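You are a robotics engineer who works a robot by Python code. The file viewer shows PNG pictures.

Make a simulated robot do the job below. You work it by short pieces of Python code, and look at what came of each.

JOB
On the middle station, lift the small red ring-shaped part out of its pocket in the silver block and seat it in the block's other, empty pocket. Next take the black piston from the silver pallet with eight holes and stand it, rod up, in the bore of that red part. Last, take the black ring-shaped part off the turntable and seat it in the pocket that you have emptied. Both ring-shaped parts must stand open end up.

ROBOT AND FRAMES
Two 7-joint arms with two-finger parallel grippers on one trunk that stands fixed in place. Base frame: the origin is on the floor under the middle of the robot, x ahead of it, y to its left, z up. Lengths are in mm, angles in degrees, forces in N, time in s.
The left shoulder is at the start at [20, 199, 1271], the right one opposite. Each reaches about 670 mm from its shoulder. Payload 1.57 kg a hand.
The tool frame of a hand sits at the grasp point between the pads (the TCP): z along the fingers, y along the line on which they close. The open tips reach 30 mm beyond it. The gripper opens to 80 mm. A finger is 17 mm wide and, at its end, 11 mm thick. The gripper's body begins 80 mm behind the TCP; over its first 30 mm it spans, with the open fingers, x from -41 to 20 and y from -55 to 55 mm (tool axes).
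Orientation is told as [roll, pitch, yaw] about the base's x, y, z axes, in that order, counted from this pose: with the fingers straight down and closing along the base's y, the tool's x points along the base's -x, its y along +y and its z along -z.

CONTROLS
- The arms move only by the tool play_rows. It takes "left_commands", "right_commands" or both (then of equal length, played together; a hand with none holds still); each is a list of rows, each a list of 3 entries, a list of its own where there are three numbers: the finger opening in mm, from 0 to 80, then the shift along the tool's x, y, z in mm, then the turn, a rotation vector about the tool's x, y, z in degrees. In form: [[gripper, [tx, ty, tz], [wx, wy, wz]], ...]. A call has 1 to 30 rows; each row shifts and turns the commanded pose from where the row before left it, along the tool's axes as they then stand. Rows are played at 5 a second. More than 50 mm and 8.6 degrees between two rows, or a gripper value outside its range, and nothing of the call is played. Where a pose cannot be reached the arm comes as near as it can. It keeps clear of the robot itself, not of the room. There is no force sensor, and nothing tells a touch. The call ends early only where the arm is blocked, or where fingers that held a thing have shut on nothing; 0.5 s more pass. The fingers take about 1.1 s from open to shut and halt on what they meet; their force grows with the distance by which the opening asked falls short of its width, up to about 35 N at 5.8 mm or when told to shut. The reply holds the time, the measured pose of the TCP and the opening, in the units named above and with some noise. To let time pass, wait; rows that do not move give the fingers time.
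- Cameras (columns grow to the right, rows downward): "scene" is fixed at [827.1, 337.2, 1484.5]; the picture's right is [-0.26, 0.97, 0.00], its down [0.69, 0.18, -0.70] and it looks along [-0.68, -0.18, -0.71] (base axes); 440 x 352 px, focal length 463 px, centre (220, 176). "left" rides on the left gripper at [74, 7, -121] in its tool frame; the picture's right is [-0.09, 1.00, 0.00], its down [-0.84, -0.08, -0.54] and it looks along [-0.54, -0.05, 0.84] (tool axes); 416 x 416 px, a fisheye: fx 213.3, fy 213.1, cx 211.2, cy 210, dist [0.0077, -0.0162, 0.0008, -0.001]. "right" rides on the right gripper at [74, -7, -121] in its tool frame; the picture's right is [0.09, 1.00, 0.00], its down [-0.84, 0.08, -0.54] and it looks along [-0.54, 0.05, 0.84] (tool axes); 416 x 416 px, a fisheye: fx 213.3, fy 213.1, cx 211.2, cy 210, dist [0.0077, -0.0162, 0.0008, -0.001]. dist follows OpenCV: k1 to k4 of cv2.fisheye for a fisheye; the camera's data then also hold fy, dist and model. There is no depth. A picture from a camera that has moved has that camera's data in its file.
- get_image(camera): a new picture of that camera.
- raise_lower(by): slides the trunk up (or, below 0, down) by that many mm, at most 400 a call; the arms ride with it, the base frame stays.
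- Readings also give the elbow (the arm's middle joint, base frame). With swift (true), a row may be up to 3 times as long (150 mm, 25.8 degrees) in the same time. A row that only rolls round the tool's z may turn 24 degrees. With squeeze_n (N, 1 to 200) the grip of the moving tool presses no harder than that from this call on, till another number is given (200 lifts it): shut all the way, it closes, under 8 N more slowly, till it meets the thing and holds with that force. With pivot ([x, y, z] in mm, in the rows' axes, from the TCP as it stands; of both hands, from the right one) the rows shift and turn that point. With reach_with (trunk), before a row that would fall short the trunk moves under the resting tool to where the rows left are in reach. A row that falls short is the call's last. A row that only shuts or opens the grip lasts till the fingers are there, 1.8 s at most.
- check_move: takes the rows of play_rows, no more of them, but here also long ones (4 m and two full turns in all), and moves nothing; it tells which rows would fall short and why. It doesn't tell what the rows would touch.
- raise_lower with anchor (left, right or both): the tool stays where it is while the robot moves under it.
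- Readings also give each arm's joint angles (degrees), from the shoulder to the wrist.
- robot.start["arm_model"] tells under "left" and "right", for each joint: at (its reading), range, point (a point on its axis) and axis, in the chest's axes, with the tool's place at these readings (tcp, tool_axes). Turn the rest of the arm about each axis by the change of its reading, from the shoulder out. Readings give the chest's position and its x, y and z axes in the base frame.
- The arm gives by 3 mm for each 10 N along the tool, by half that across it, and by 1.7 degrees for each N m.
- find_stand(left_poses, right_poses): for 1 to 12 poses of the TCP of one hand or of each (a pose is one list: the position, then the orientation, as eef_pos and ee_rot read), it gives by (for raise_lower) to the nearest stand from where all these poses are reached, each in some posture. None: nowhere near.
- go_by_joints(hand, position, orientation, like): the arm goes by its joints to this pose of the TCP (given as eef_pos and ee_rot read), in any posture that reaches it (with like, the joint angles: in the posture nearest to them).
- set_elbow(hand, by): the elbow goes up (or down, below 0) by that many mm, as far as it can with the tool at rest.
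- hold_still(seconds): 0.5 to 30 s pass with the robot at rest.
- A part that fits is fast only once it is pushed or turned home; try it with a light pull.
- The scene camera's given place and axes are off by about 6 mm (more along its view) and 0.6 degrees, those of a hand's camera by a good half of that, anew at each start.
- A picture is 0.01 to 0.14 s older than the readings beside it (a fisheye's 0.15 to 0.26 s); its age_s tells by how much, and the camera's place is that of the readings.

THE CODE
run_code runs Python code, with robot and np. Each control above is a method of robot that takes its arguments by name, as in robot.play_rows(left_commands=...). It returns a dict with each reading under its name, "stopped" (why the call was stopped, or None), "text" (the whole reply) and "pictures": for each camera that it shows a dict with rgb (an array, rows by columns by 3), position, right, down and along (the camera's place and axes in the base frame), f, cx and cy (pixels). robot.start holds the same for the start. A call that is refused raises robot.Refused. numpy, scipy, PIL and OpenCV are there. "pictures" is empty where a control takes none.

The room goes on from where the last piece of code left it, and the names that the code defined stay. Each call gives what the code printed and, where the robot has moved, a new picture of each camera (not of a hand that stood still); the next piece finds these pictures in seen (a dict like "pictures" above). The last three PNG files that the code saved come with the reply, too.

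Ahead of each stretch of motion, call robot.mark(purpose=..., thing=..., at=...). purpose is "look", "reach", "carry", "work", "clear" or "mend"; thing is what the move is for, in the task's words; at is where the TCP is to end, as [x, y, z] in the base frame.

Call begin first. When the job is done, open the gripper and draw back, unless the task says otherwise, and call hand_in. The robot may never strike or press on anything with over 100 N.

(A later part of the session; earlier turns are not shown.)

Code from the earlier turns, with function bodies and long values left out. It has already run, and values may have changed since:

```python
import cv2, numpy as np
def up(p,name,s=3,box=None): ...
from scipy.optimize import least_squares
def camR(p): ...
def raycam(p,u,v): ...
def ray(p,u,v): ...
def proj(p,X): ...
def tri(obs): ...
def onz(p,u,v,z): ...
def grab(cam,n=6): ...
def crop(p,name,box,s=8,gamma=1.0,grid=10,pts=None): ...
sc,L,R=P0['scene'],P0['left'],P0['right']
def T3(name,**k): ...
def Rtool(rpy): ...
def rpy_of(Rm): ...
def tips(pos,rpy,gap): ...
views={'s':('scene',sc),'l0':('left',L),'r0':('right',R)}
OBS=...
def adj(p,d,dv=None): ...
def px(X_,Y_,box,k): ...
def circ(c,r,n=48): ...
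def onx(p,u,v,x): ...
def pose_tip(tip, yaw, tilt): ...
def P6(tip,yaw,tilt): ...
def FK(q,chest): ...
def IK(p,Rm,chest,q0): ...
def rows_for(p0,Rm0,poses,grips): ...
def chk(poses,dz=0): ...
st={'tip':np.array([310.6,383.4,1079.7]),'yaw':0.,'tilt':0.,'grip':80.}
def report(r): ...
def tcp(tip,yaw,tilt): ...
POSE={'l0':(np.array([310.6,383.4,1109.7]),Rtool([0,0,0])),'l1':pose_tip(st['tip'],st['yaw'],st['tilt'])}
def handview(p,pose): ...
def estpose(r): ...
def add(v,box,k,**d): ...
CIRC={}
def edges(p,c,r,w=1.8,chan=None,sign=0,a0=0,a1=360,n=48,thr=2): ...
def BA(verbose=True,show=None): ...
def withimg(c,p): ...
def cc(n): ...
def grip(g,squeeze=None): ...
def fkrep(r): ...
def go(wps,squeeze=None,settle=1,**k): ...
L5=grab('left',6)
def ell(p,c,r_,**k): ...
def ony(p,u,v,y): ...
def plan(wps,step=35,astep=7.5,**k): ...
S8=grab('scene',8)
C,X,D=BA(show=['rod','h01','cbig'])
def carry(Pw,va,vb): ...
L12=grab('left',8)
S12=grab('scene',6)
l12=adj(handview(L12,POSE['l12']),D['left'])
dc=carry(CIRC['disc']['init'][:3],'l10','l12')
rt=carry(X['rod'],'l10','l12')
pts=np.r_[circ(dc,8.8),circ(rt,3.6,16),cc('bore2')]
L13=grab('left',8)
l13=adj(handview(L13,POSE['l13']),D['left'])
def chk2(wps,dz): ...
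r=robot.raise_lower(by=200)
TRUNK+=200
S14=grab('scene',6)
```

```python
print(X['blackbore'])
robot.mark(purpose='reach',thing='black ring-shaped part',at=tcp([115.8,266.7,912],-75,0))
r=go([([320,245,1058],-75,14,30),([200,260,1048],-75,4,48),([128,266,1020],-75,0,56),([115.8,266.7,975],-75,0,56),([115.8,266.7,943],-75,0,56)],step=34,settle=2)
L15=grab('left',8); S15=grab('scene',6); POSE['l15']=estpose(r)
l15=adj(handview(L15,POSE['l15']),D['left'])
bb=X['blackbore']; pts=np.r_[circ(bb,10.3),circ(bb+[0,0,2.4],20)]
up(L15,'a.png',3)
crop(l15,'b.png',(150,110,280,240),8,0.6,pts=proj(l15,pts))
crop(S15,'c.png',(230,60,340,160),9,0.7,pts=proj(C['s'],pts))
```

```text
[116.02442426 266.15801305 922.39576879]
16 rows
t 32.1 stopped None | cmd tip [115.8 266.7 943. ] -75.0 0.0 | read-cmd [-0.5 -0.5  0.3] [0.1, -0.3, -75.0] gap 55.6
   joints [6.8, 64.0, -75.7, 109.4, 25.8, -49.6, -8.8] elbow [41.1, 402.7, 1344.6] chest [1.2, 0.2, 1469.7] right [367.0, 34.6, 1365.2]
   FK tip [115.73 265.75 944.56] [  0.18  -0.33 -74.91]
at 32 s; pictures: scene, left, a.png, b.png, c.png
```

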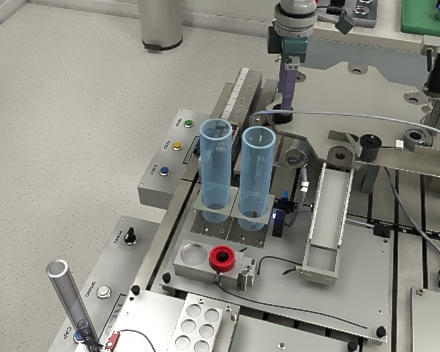

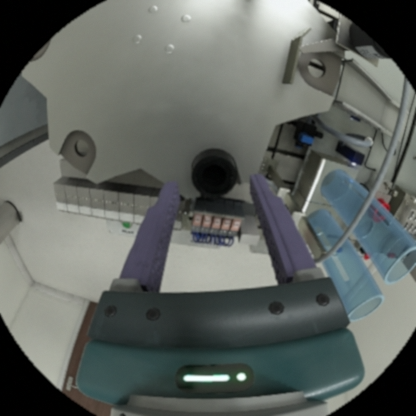

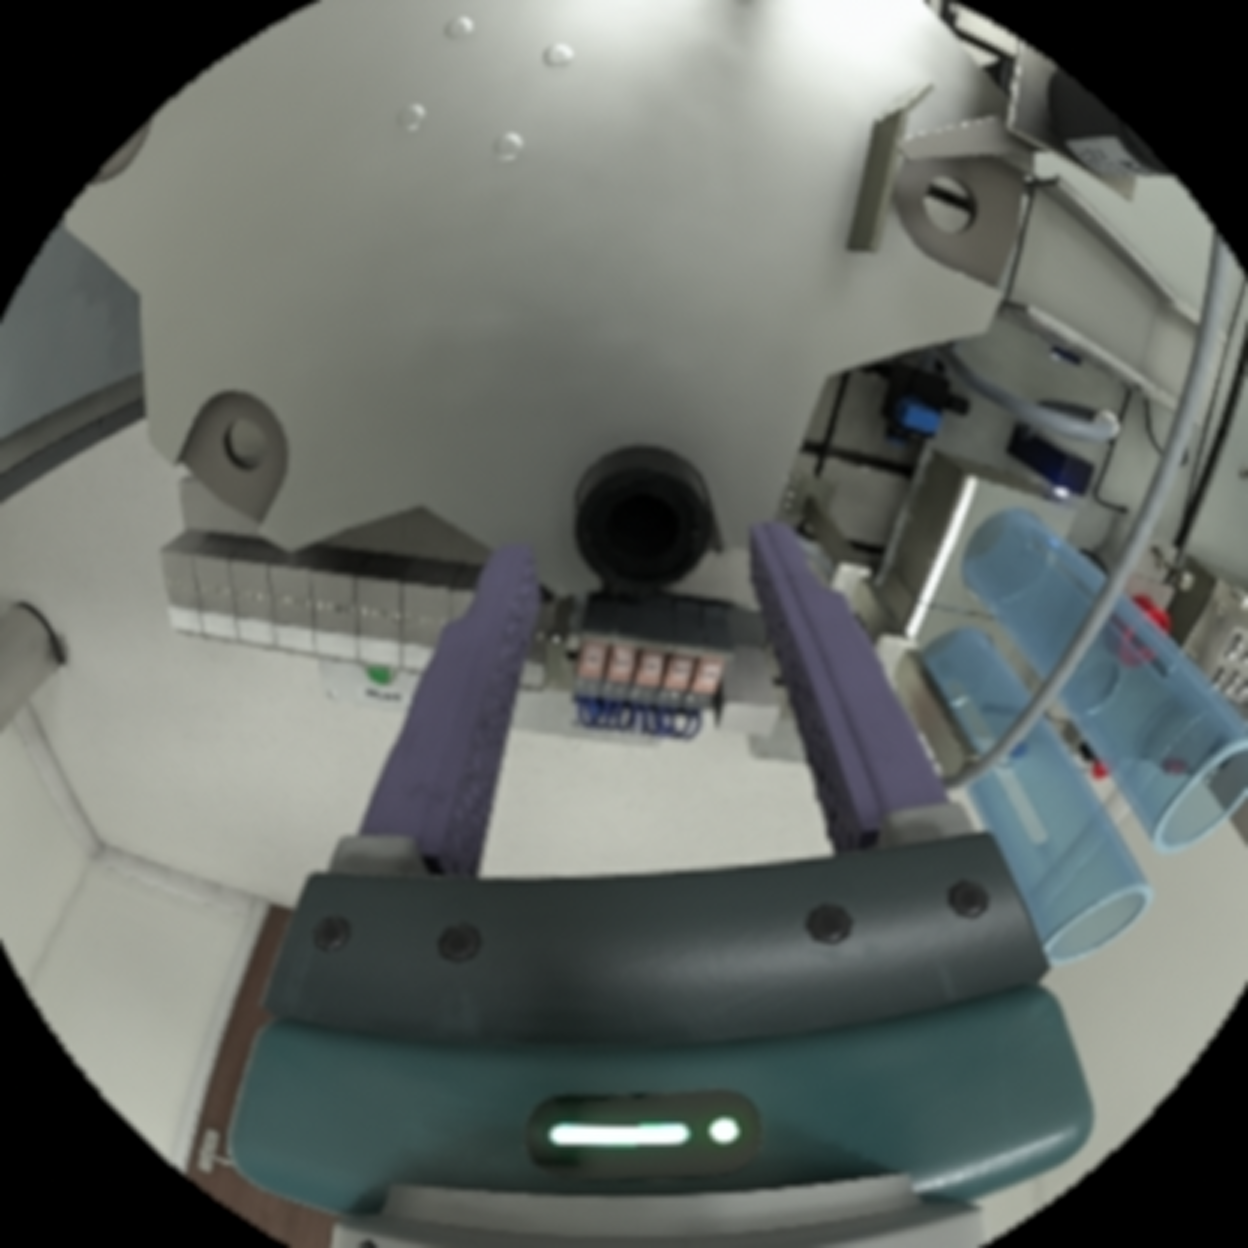

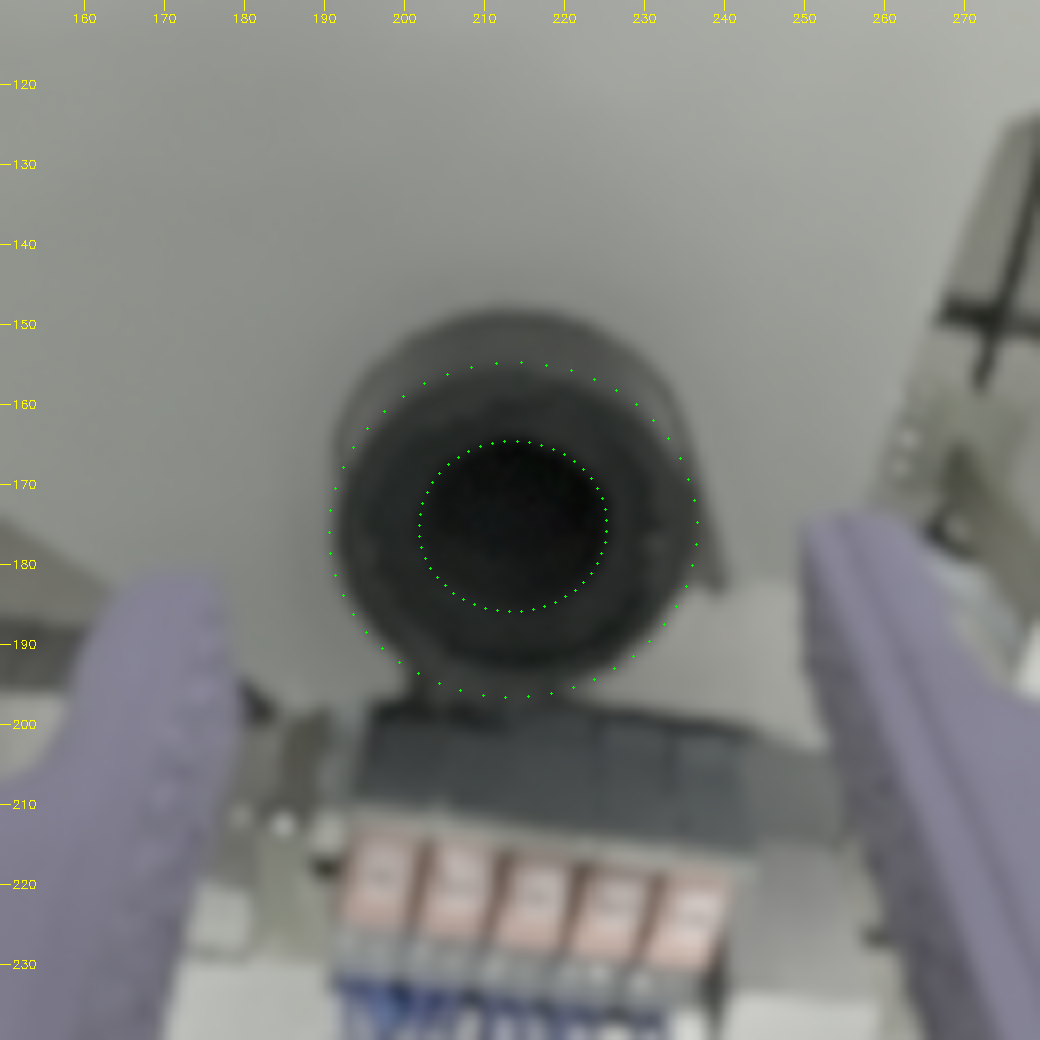

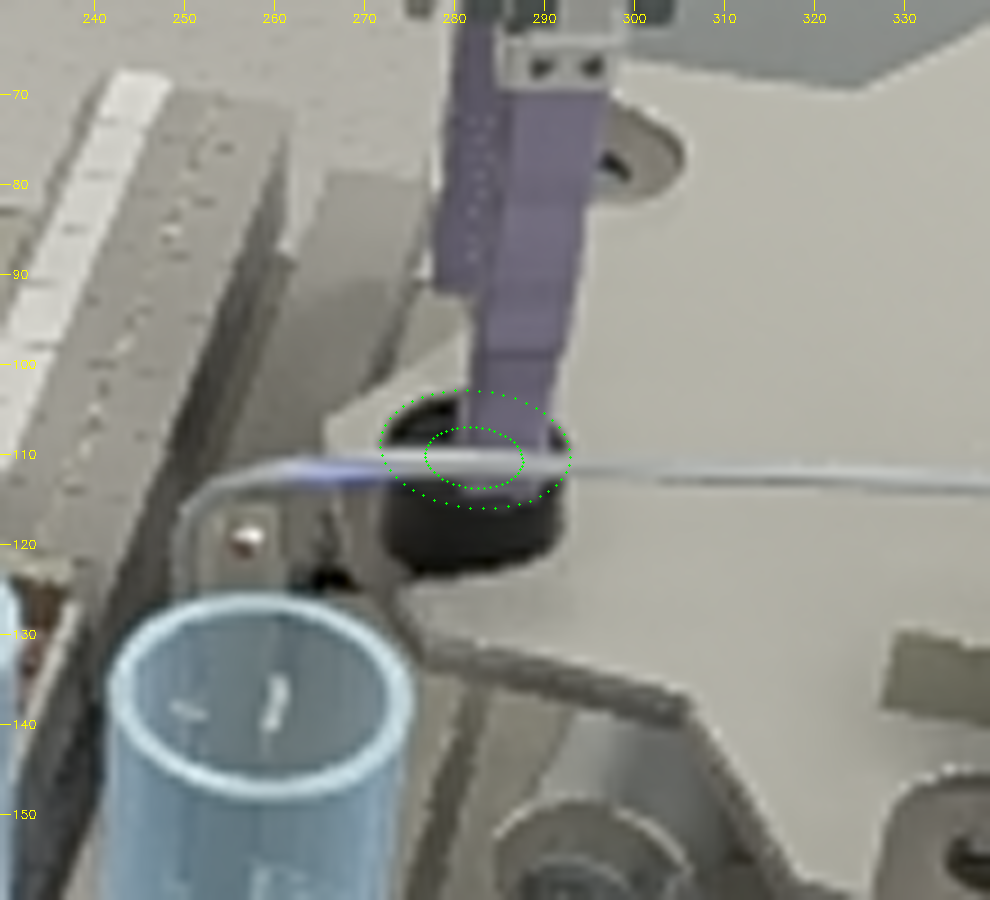

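```python
views['l15']=('left',handview(L15,POSE['l15']))
OBS['ttc']={'l15':(275.5,124,.6),'s':(305.7,137,.6),'l0':(158.2,48,.6),'r0':(364.5,62,.7)}
OBS['ttc2']={'l15':(140,168.3,.6),'s':(283,95,.6)}
OBS['nest1']={'l15':(316,67.5,.6),'s':(339.5,155,.6),'l0':(205,58.8,.7)}
OBS['nest2']={'l15':(81,147.3,.6),'s':(295.5,78.2,.6)}
CIRC['bbore']={'init':(*bb,10.3),'obs':{'l15':edges(l15,bb,10.3,w=2,sign=1,thr=1),'l0':edges(C['l0'],bb,10.3,w=2.5,sign=1,thr=1),'r0':edges(C['r0'],bb,10.3,w=3,sign=1,thr=1)}}
bt=bb+[0,0,2.3]
CIRC['btop']={'init':(*bt,20),'obs':{'l15':edges(l15,bt,19.8,w=2,sign=1,thr=1.5,a0=-55,a1=240),'l0':edges(C['l0'],bt,19.8,w=2.5,sign=1,a0=140,a1=310,n=24),'s':edges(C['s'],bt,19.8,w=3,sign=1,a0=125,a1=250,n=20)}}
C,X,D=BA(show=['ttc','ttc2','nest1','nest2','blackbore'])
q=dict(C['l15']); q['rgb']=np.clip(L15['rgb']*4,0,255)
crop(q,'a.png',(175,135,255,215),12,0.8,pts=proj(q,np.r_[cc('bbore'),cc('btop')]))
```

```text
scene [ 0.11  3.44  8.85 -0.84 -0.18 -0.63] +- [1.54 1.81 1.21 0.14 0.12 0.08]
left [-2.15 -1.23 -0.4  -0.09  0.05  0.11] +- [0.33 0.55 0.56 0.1  0.1  0.1 ]
right [ 0.96  0.1  -0.93 -0.08  0.21 -0.19] +- [1.33 1.29 1.05 0.15 0.16 0.16]
l0 [-0.08  0.03  0.3  -0.01  0.03  0.01]
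r0 [-0.01  0.02  0.01  0.01 -0.01  0.02]
l1 [ 0.12 -0.   -0.52 -0.03  0.03  0.01]
l2 [-0.15  0.26  0.24  0.04 -0.01  0.02]
l4 [-0.07 -0.02  0.03  0.02 -0.03 -0.08]
l7 [ 0.02 -0.05 -0.11  0.   -0.02  0.03]
l8 [ 0.16 -0.05  0.16 -0.02 -0.03  0.05]
l10 [-0.11 -0.1  -0.07  0.02 -0.   -0.04]
l11 [ 0.06 -0.11  0.02 -0.02  0.01 -0.04]
l15 [ 0.02  0.03 -0.03 -0.01  0.    0.01]
finger [ 8.21154284  0.99048336 29.66725677]
blackbore [116.1 266.1 922.5] [0.8 0.7 1.5] {'l0': [0.0, 0.0], 'r0': [0.0, -0.0]}
ttc [162.6 320.  907.4] [0.6 0.6 1.3] {'l15': [-0.1, 0.1], 's': [0.0, 0.1], 'l0': [0.1, 0.2], 'r0': [0.3, -0.0]}
ttc2 [ 45.3 256.3 906.3] [1.1 1.1 2.1] {'l15': [0.0, -0.1], 's': [-0.1, -0.1]}
nest1 [189.4 384.5 903.1] [0.7 0.7 1.3] {'l15': [0.1, -0.1], 's': [-0.3, 0.1], 'l0': [0.1, -0.2]}
nest2 [-22.4 272.1 904.5] [2.4 1.3 3.1] {'l15': [-0.1, 0.1], 's': [0.2, 0.2]}
known s [ 0.1 -0.1]
known s [ 0.  -0.6]
circle bore [420.7  182.51 853.35  10.3 ] {'s': (48, -0.03, 0.09), 'l1': (48, -0.1, 0.11), 'l2': (48, 0.08, 0.14)}
circle pocket2 [420.61 230.35 839.36  21.75] {'l2': (53, -0.17, 0.24), 'l1': (20, 0.2, 0.24), 's': (33, -0.05, 0.3), 'l4': (50, 0.1, 0.32)}
circle redtop [420.71 182.74 855.57  19.87] {'l2': (40, 0.16, 0.41), 's': (40, -0.11, 0.18)}
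circle bore2 [420.89 231.05 853.44  10.43] {'l7': (48, -0.07, 0.16), 'l8': (48, -0.01, 0.12), 's': (30, -0.11, 0.12), 'l10': (48, 0.09, 0.13), 'l11': (30, -0.0, 0.17)}
circle pocket1 [420.75 182.8  839.46  21.55] {'l7': (36, 0.09, 0.37), 's': (36, 0.09, 0.2), 'l8': (30, -0.14, 0.19), 'l10': (30, -0.02, 0.2)}
circle disc [523.29 216.35 857.14   9.64] {'l8': (36, -0.03, 0.15), 'l7': (36, -0.08, 0.17), 'l4': (36, -0.0, 0.14), 's': (30, 0.19, 0.18)}
circle bbore [116.27 266.52 922.53  10.27] {'l15': (48, 0.15, 0.34), 'l0': (48, -0.04, 0.27), 'r0': (48, -0.31, 0.12)}
circle btop [116.2  266.18 925.05  19.42] {'l15': (48, 0.29, 0.66), 'l0': (24, -0.1, 0.09), 's': (20, -0.12, 0.13)}
at 32 s; pictures: a.png
```

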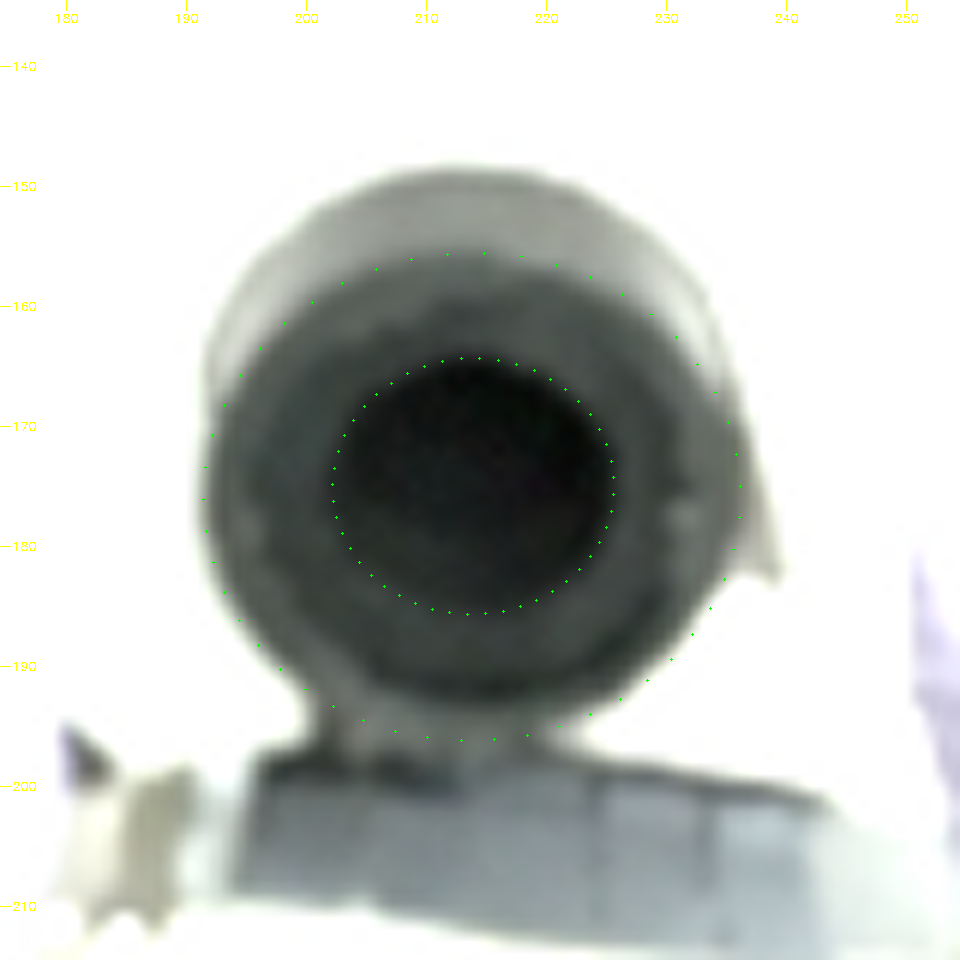

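```python
r=go([([116.3,266.9,913.5],-75,0,52)],step=12,settle=0)
r=grip(0,20); fkrep(r)
L16=grab('left',8); S16=grab('scene',6); POSE['l16']=estpose(r)
l16=adj(handview(L16,POSE['l16']),D['left'])
crop(l16,'a.png',(160,130,270,240),9,0.5,pts=proj(l16,np.r_[cc('bbore'),cc('btop')]))
```

```text
5 rows
t 33.4 stopped None | cmd tip [116.3 266.9 913.5] -75.0 0.0 | read-cmd [-0.8  0.8  1.7] [0.1, -0.2, -75.0] gap 52.5
   joints [6.5, 58.6, -76.4, 99.8, 25.5, -45.6, -10.8] elbow [43.4, 390.3, 1323.1] chest [1.2, 0.2, 1469.7] right [367.1, 34.6, 1365.2]
   FK tip [115.28 266.87 914.94] [  0.1   -0.13 -74.99]
t 35.2 stopped None | cmd tip [116.3 266.9 913.5] -75.0 0.0 | read-cmd [-0.7  0.6  1.8] [0.1, -0.2, -75.0] gap 38.3
   joints [6.5, 58.6, -76.4, 99.9, 25.5, -45.6, -10.7] elbow [43.4, 390.3, 1323.1] chest [1.2, 0.2, 1469.7] right [367.1, 34.6, 1365.2]
   FK tip [115.31 266.16 915.16] [  0.08  -0.23 -74.92]
at 35 s; pictures: scene, left, a.png
```

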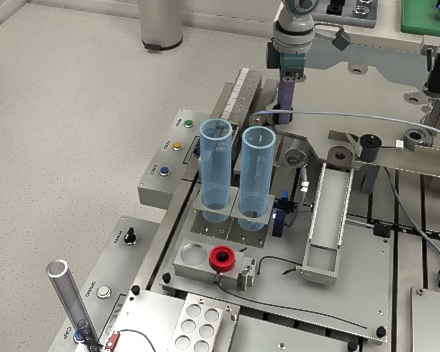

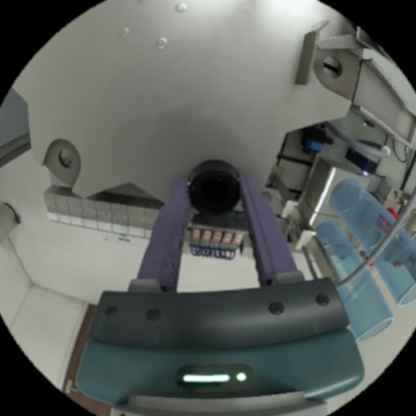

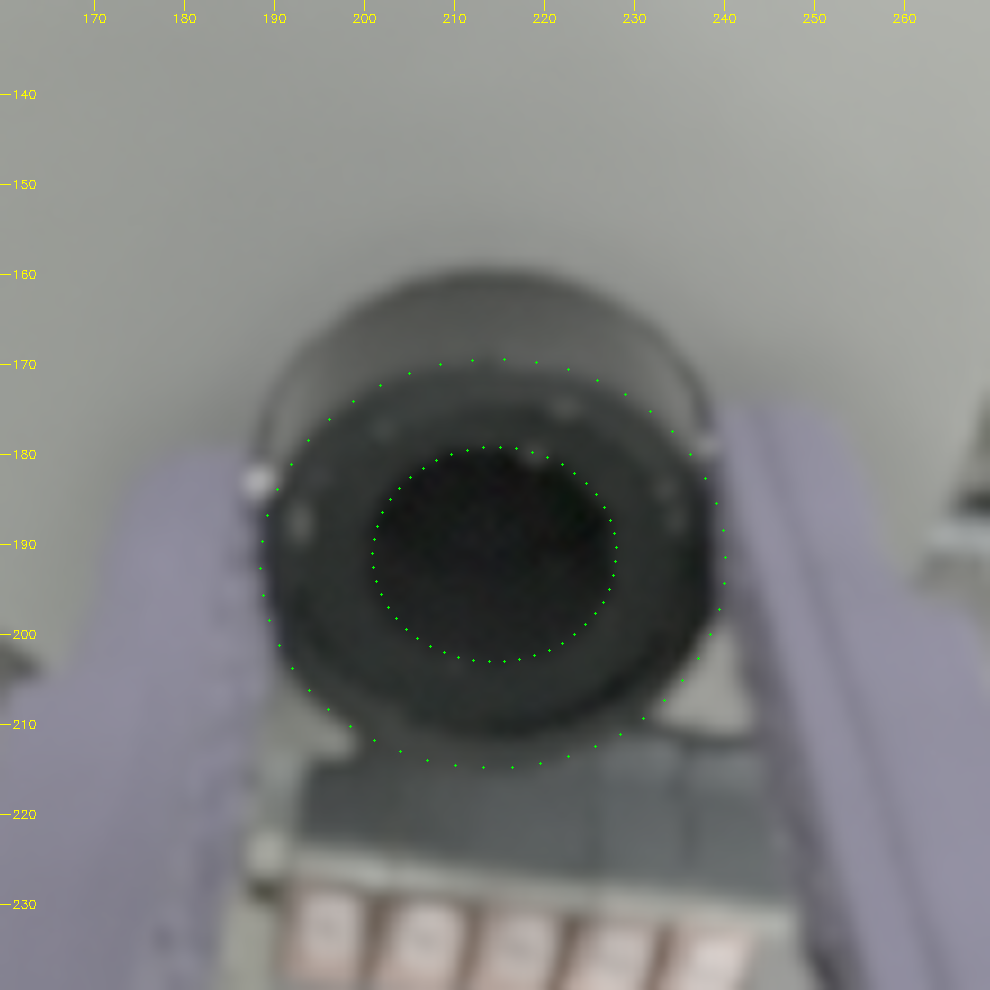

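```python
robot.mark(purpose='carry',thing='black ring-shaped part',at=tcp([420.5,183,845],-75,0))
r=go([([116.3,266.9,950],-75,0,0),([122,265,1022],-75,0,0),([200,245,1062],-75,0,0),([330,208,1073],-75,0,0),([420.5,183,1072],-75,0,0)],step=32,settle=0)
assert r and not r['stopped'] and r['left_finger_gap']>36
L17=grab('left',4); S17=grab('scene',6); POSE['l17']=estpose(r)
crop(L17,'a.png',(160,130,270,240),9,0.5,pts=proj(l16,np.r_[cc('bbore'),cc('btop')]))
crop(S17,'b.png',(140,90,320,210),7,0.7)
```

```text
16 rows
t 38.9 stopped None | cmd tip [ 420.5  183.  1072. ] -75.0 0.0 | read-cmd [-1.  -0.2  2.4] [0.1, -0.2, -75.1] gap 38.2
   joints [57.0, 22.8, -64.1, 57.0, 58.6, -82.5, -45.7] elbow [220.0, 268.9, 1356.6] chest [1.2, 0.2, 1469.3] right [367.0, 34.6, 1365.2]
   FK tip [ 420.51  182.6  1073.98] [  0.2   -0.22 -74.93]
at 39 s; pictures: scene, left, a.png, b.png
```

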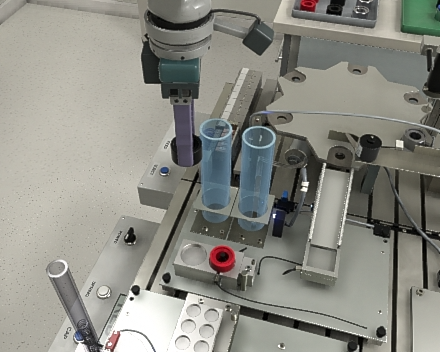

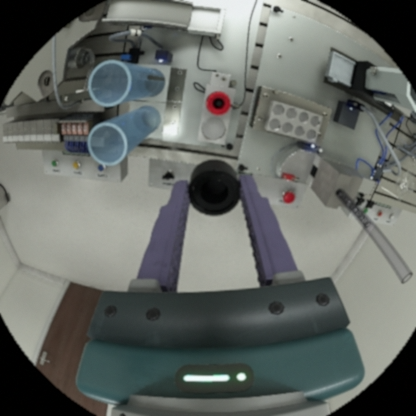

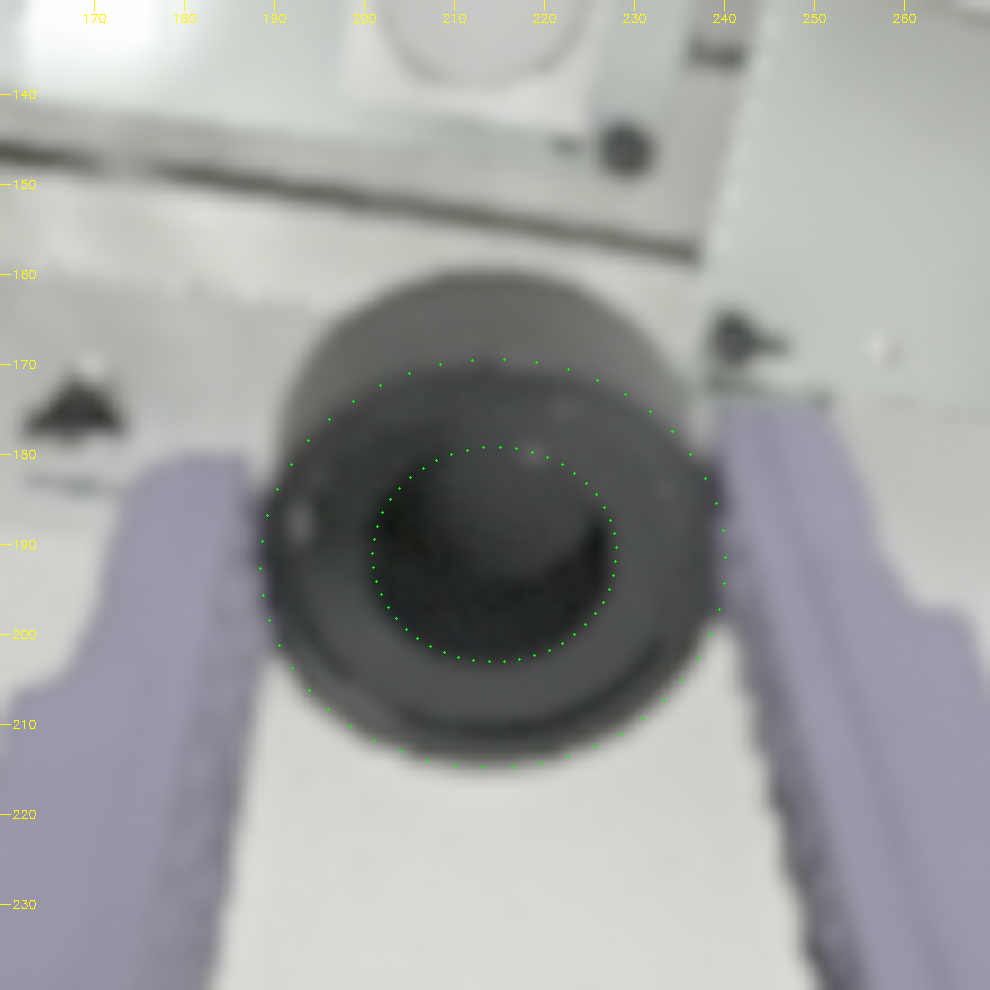

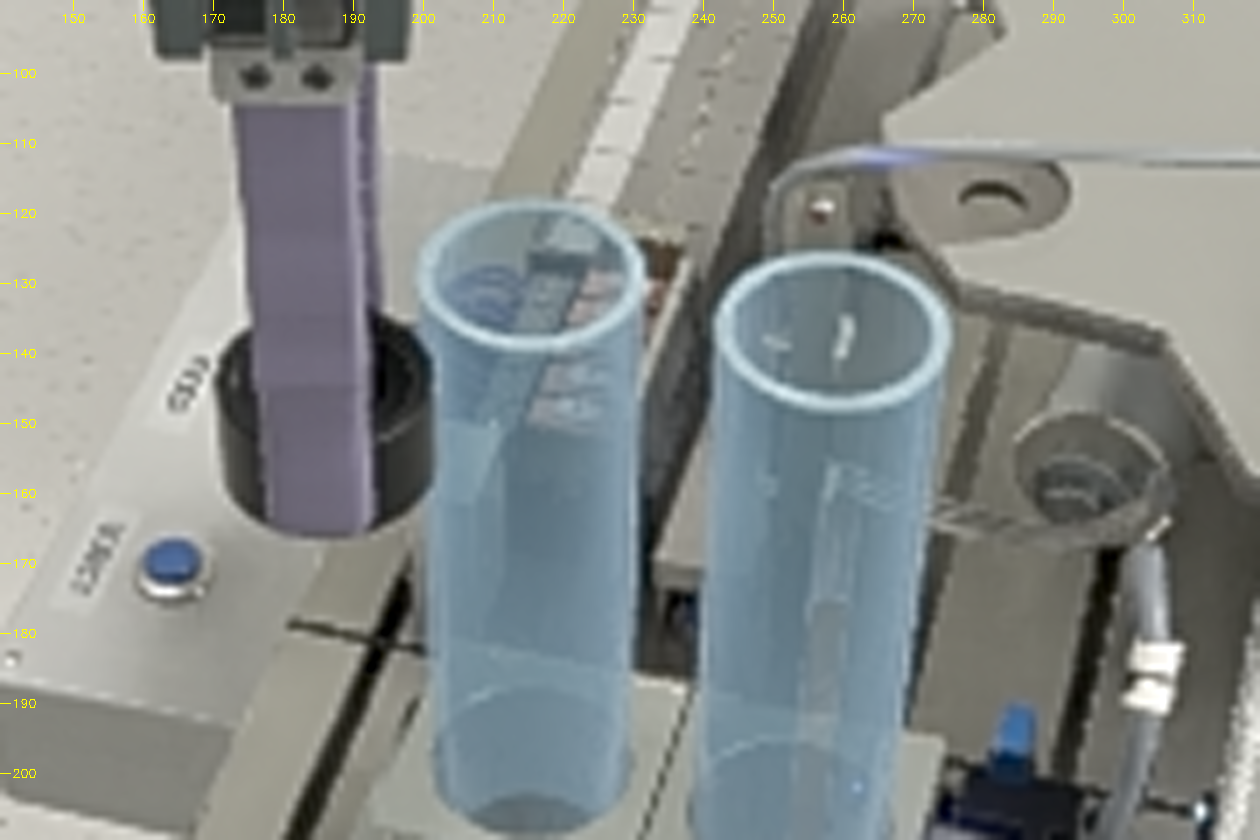

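```python
# in-hand frame: tip at origin, base axes, yaw -75
hv=adj(handview(L17,pose_tip([0,0,0],-75,0)),D['left'])
def fitc(p,e,z):
    Pp=np.array([onz(p,u,v,z) for u,v in e]); rr=least_squares(lambda c:np.linalg.norm(Pp[:,:2]-c[:2],axis=1)-c[2],[*Pp[:,:2].mean(0),15],loss='soft_l1',f_scale=.3); return np.round(rr.x,2),round(float(rr.fun.std()),2)
def fitz(p,e,c,rad,z0):
    rr=least_squares(lambda z:np.linalg.norm(np.array([onz(p,u,v,z[0]) for u,v in e])[:,:2]-c[:2],axis=1)-rad,[z0]); return round(rr.x[0],2),round(float(rr.fun.std()),2)
eb=edges(hv,(0,0,7.6),10.3,w=2,sign=1,a0=170,a1=390); cb=fitc(hv,eb,7.6); print('black bore',cb)
et=edges(hv,(0,0,10),19.4,w=2,sign=1,a0=215,a1=355); ct=fitc(hv,et,10); print('black top',ct)
e=edges(hv,(0,0,-13),19.4,w=2.5,sign=1,a0=40,a1=170)
for rad in (19.25,19.5): print('black bottom z',rad,fitz(hv,e,cb[0],rad,-13))
hr=withimg(hv,L5)
er=edges(hr,(0,0,11),10.3,w=2,chan=(1,0,0),sign=1); cr=fitc(hr,er,11.1); print('red bore',cr)
print('red top',fitc(hr,edges(hr,(0,0,13.4),19.8,w=2,chan=(0,1,0),sign=1,a0=215,a1=340),13.4))
e=edges(hr,(0,0,-12),19.8,w=2.5,chan=(1,0,0),sign=-1,a0=50,a1=160)
for rad in (19.75,20): print('red bottom z',rad,fitz(hr,e,cr[0],rad,-13))
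tip=POSE['l17'][0]+30*POSE['l17'][1][:,2]
crop(S17,'a.png',(160,120,215,175),16,0.6,pts=proj(C['s'],np.r_[circ(tip+[*cb[0][:2],10],19.4),circ(tip+[*cb[0][:2],-12.5],19.4)]))
r=robot.raise_lower(by=-200)
TRUNK-=200; st['tip']=st['tip']-[0,0,200]; report(r); fkrep(r)
L18=grab('left',6); S18=grab('scene',6); POSE['l18']=estpose(r)
l18=adj(handview(L18,POSE['l18']),D['left'])
crop(l18,'b.png',(160,70,270,230),8,0.6,pts=proj(l18,np.r_[cc('bore2'),cc('pocket1')]))
tip=POSE['l18'][0]+30*POSE['l18'][1][:,2]
crop(S18,'c.png',(165,220,245,285),14,0.6,pts=proj(C['s'],np.r_[circ(tip+[*cb[0][:2],10],19.4),circ(tip+[*cb[0][:2],-12.5],19.4)]))
```

```text
black bore (array([ 0.2 , -0.41, 10.54]), 0.14)
black top (array([ 0.21, -0.66, 19.68]), 0.1)
black bottom z 19.25 (np.float64(-12.05), 0.16)
black bottom z 19.5 (np.float64(-11.18), 0.12)
red bore (array([-0.07,  0.77, 10.45]), 0.1)
red top (array([-0.15,  0.84, 20.06]), 0.1)
red bottom z 19.75 (np.float64(-11.87), 0.13)
red bottom z 20 (np.float64(-10.98), 0.13)
t 42.0 stopped None | cmd tip [420.5 183.  872. ] -75.0 0.0 | read-cmd [-1.1 -0.2  2.1] [0.1, -0.2, -75.0] gap 38.2
   joints [57.1, 22.7, -64.8, 56.6, 59.0, -82.0, -45.7] elbow [220.7, 269.8, 1154.9] chest [0.4, 0.5, 1271.3] right [367.5, 35.0, 1166.1]
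   FK tip [419.94 182.36 871.89] [  0.12  -0.16 -74.98]
at 42 s; pictures: scene, right, left, a.png, b.png, c.png
```

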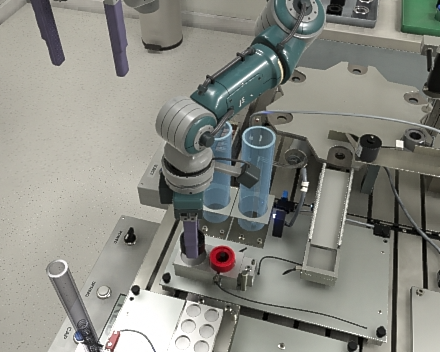

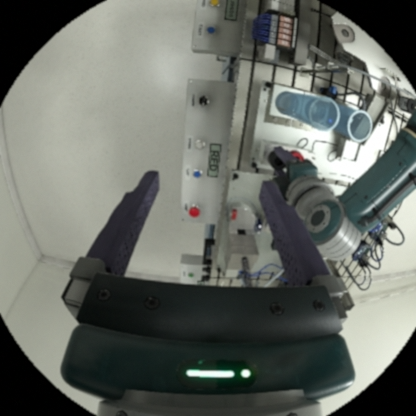

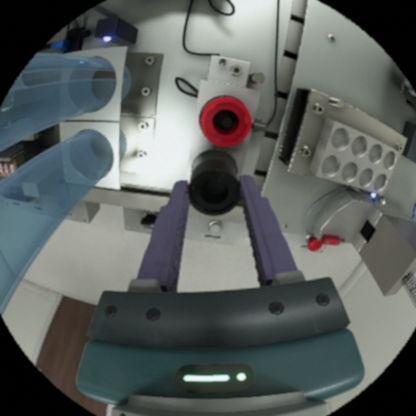

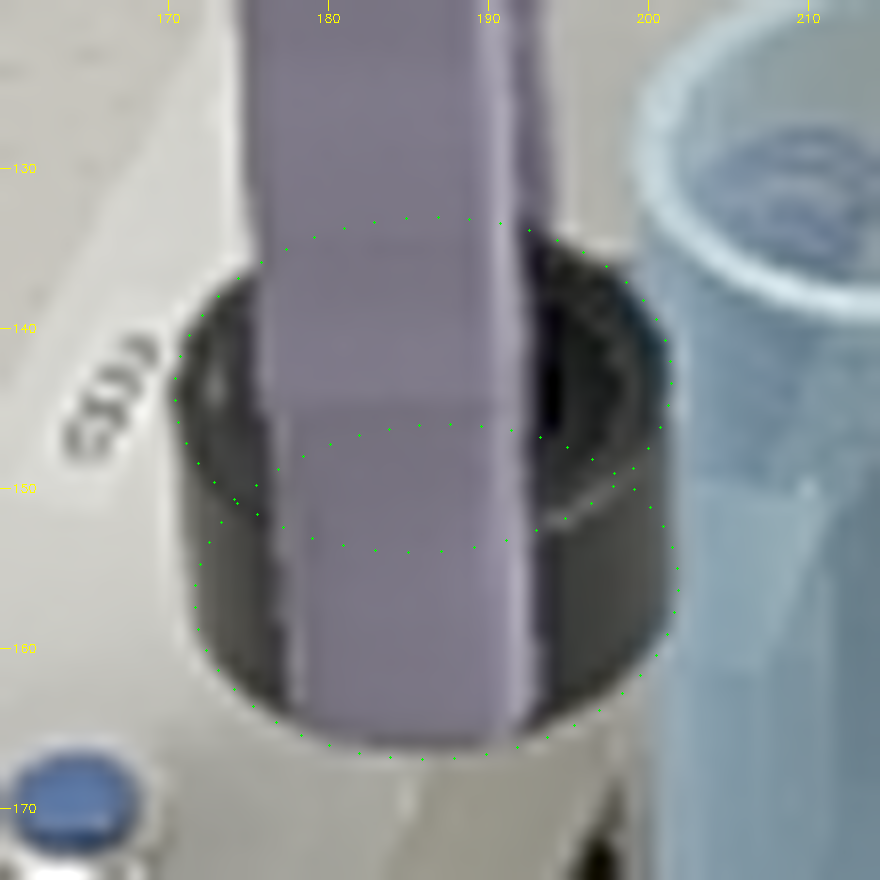

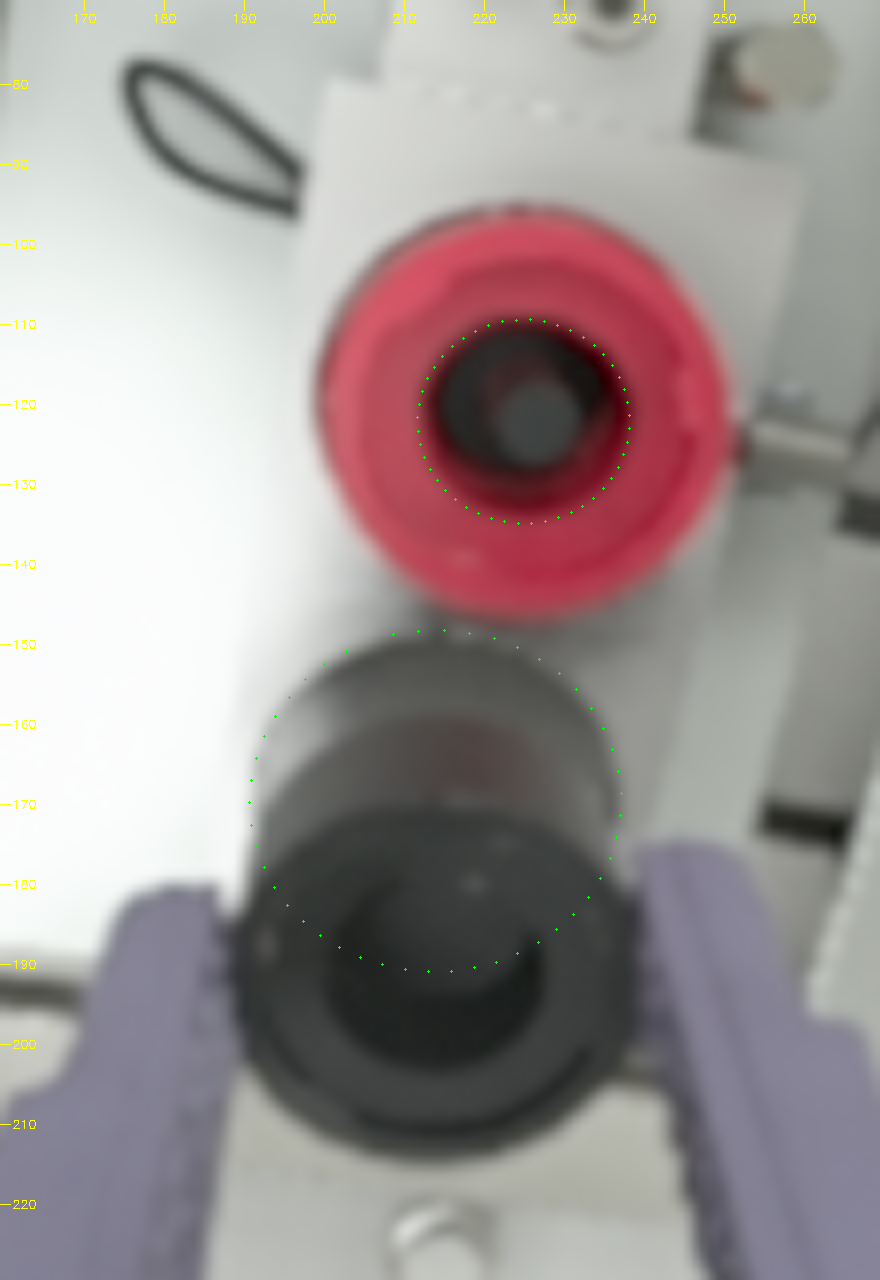

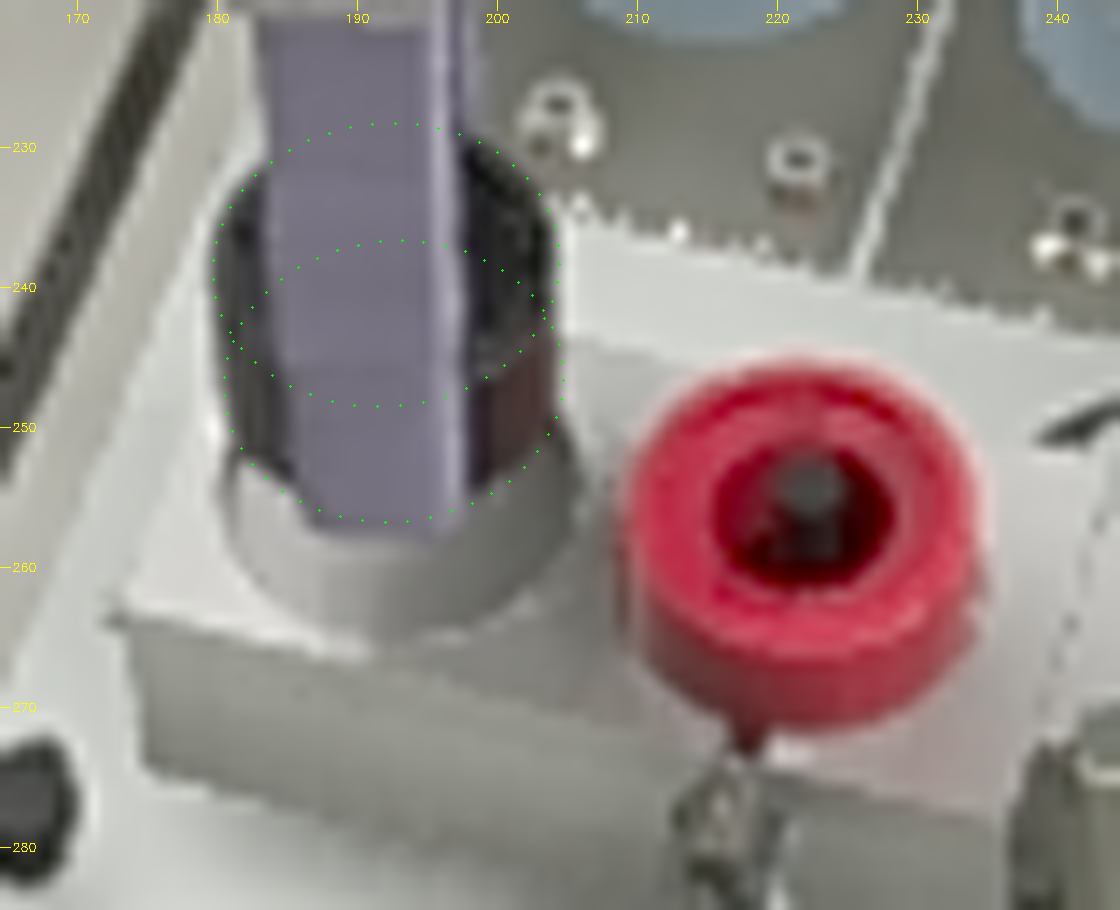

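```python
r=go([([420.75,183.4,855],-75,0,0),([420.7,183.3,841.8],-75,0,0)],step=6,settle=1)
L19=grab('left',6); S19=grab('scene',6); POSE['l19']=estpose(r)
l19=adj(handview(L19,POSE['l19']),D['left'])
crop(l19,'b.png',(160,80,270,230),8,0.6,pts=np.r_[proj(l19,np.r_[cc('bore2'),cc('pocket1')]),proj(l16,np.r_[cc('bbore'),cc('btop')])])
tip=POSE['l19'][0]+30*POSE['l19'][1][:,2]; print(tip)
crop(S19,'c.png',(165,220,245,285),14,0.6,pts=proj(C['s'],np.r_[circ(tip+[*cb[0][:2],10],19.4),cc('pocket1')]))
```

```text
9 rows
t 43.8 stopped None | cmd tip [420.7 183.3 841.8] -75.0 0.0 | read-cmd [0.6 1.  1.4] [0.2, -0.2, -75.0] gap 38.2
   joints [55.4, 18.8, -65.2, 47.3, 58.0, -76.3, -49.9] elbow [218.9, 250.9, 1145.6] chest [0.5, 0.5, 1271.4] right [367.5, 35.5, 1165.7]
   FK tip [420.63 183.06 841.86] [  0.13  -0.21 -75.02]
[420.8852743  183.45731369 842.24818094]
at 44 s; pictures: scene, left, b.png, c.png
```

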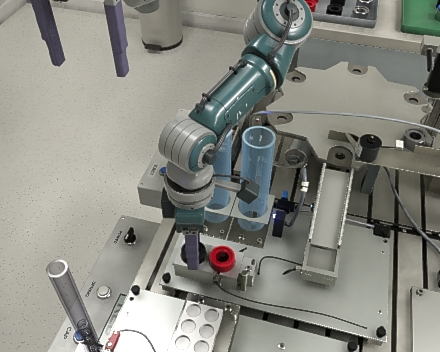

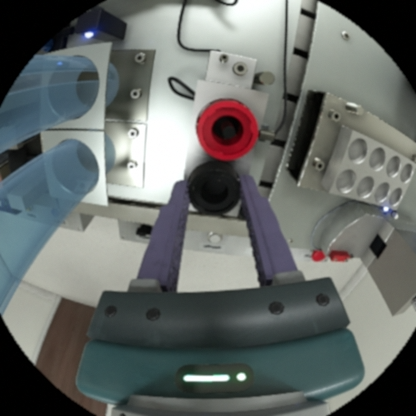

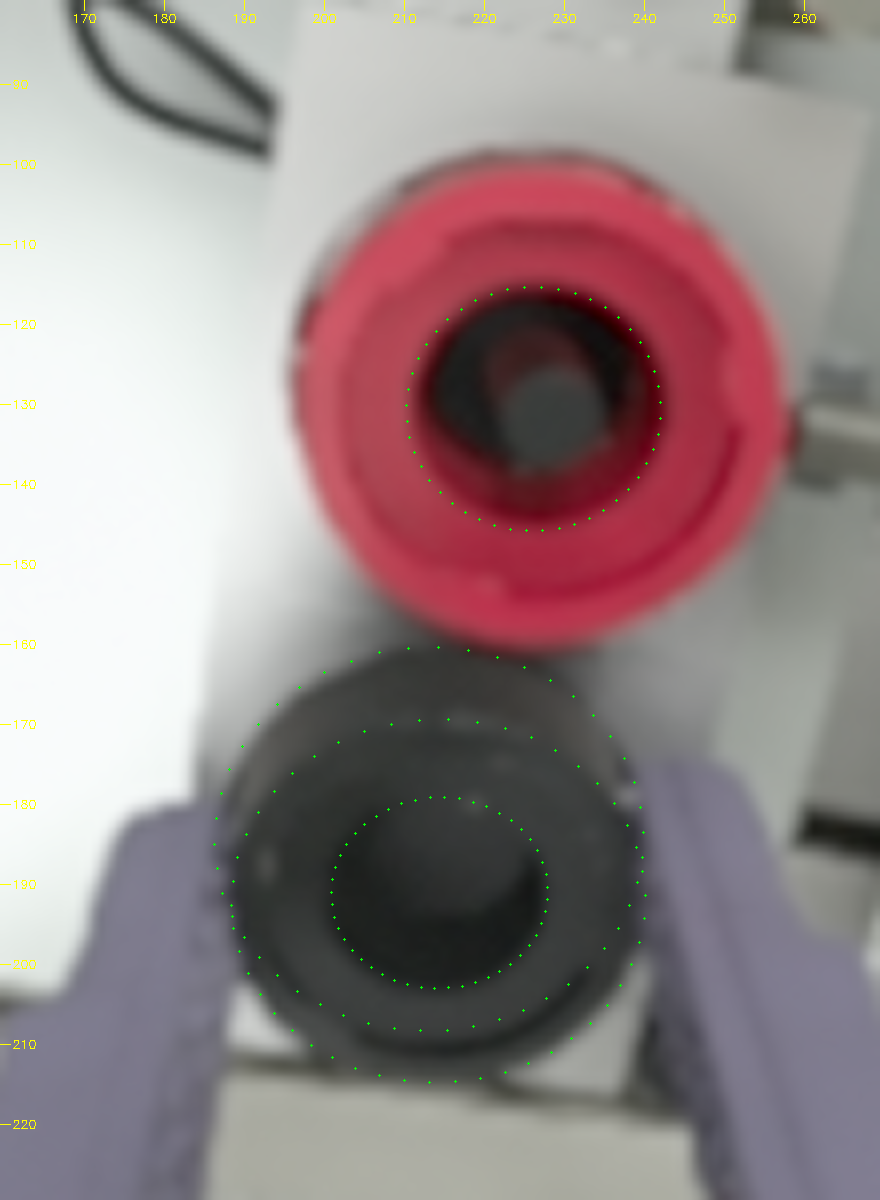

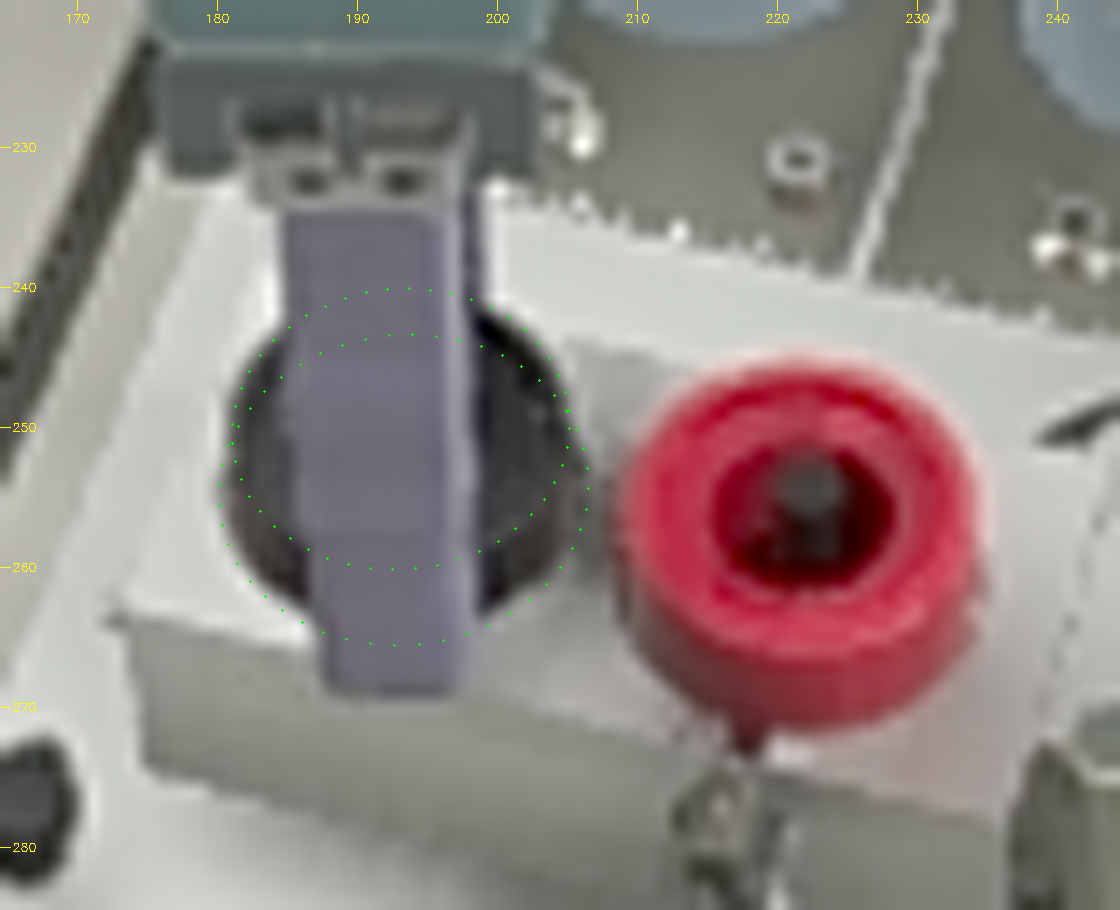

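```python
robot.mark(purpose='clear',thing='black ring-shaped part',at=tcp([420.7,195,985],-75,0))
r=grip(54)
L20=grab('left',6); POSE['l20']=estpose(r)
r=go([([420.7,183.3,885],-75,0,54),([420.7,195,985],-75,0,70)],step=28,settle=0)
L21=grab('left',6); S21=grab('scene',8)
crop(S21,'a.png',(165,220,245,285),14,0.6,pts=proj(C['s'],np.r_[circ([421,182.9,852.5],19.4),circ([420.9,231,855.6],19.9)]))
crop(L20,'b.png',(160,80,270,230),8,0.6,pts=proj(l16,np.r_[cc('bbore'),cc('btop')]))
dif=np.abs(S21['rgb']*sc['rgb'].mean()/S21['rgb'].mean()-sc['rgb']).max(2)
up(np.concatenate([S21['rgb'],np.repeat(np.clip(dif*3,0,255)[...,None],3,2)],1),'c.png',2)
l20=adj(handview(L20,POSE['l20']),D['left'])
print('rod top',tri([(C['s'],222.3,254.2),(l19,228.4,131.7),(l13,213.3,186)]))
```

```text
t 44.6 stopped None | cmd tip [420.7 183.3 841.8] -75.0 0.0 | read-cmd [1.  0.4 1.8] [0.2, -0.2, -75.0] gap 54.2
   joints [55.4, 18.7, -65.2, 47.0, 57.9, -76.1, -49.9] elbow [220.5, 252.6, 1150.4] chest [0.4, 0.5, 1271.3] right [367.4, 35.5, 1165.6]
8 rows
t 46.8 stopped None | cmd tip [420.7 195.  985. ] -75.0 0.0 | read-cmd [ 0.1  1.  -1.6] [-0.2, 0.2, -74.7] gap 71.2
   joints [66.6, 29.5, -58.9, 71.2, 64.3, -100.6, -41.1] elbow [224.9, 297.7, 1195.5] chest [0.4, 0.5, 1271.3] right [367.5, 35.5, 1165.6]
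   FK tip [421.11 195.79 984.39] [ -0.16   0.25 -74.86]
rod top (array([421.31133455, 231.83681097, 861.17141047]), [array([ 0. , -0.3]), array([-0.3,  0.6]), array([ 0.8, -0.7])])
at 47 s; pictures: scene, left, a.png, b.png, c.png
```

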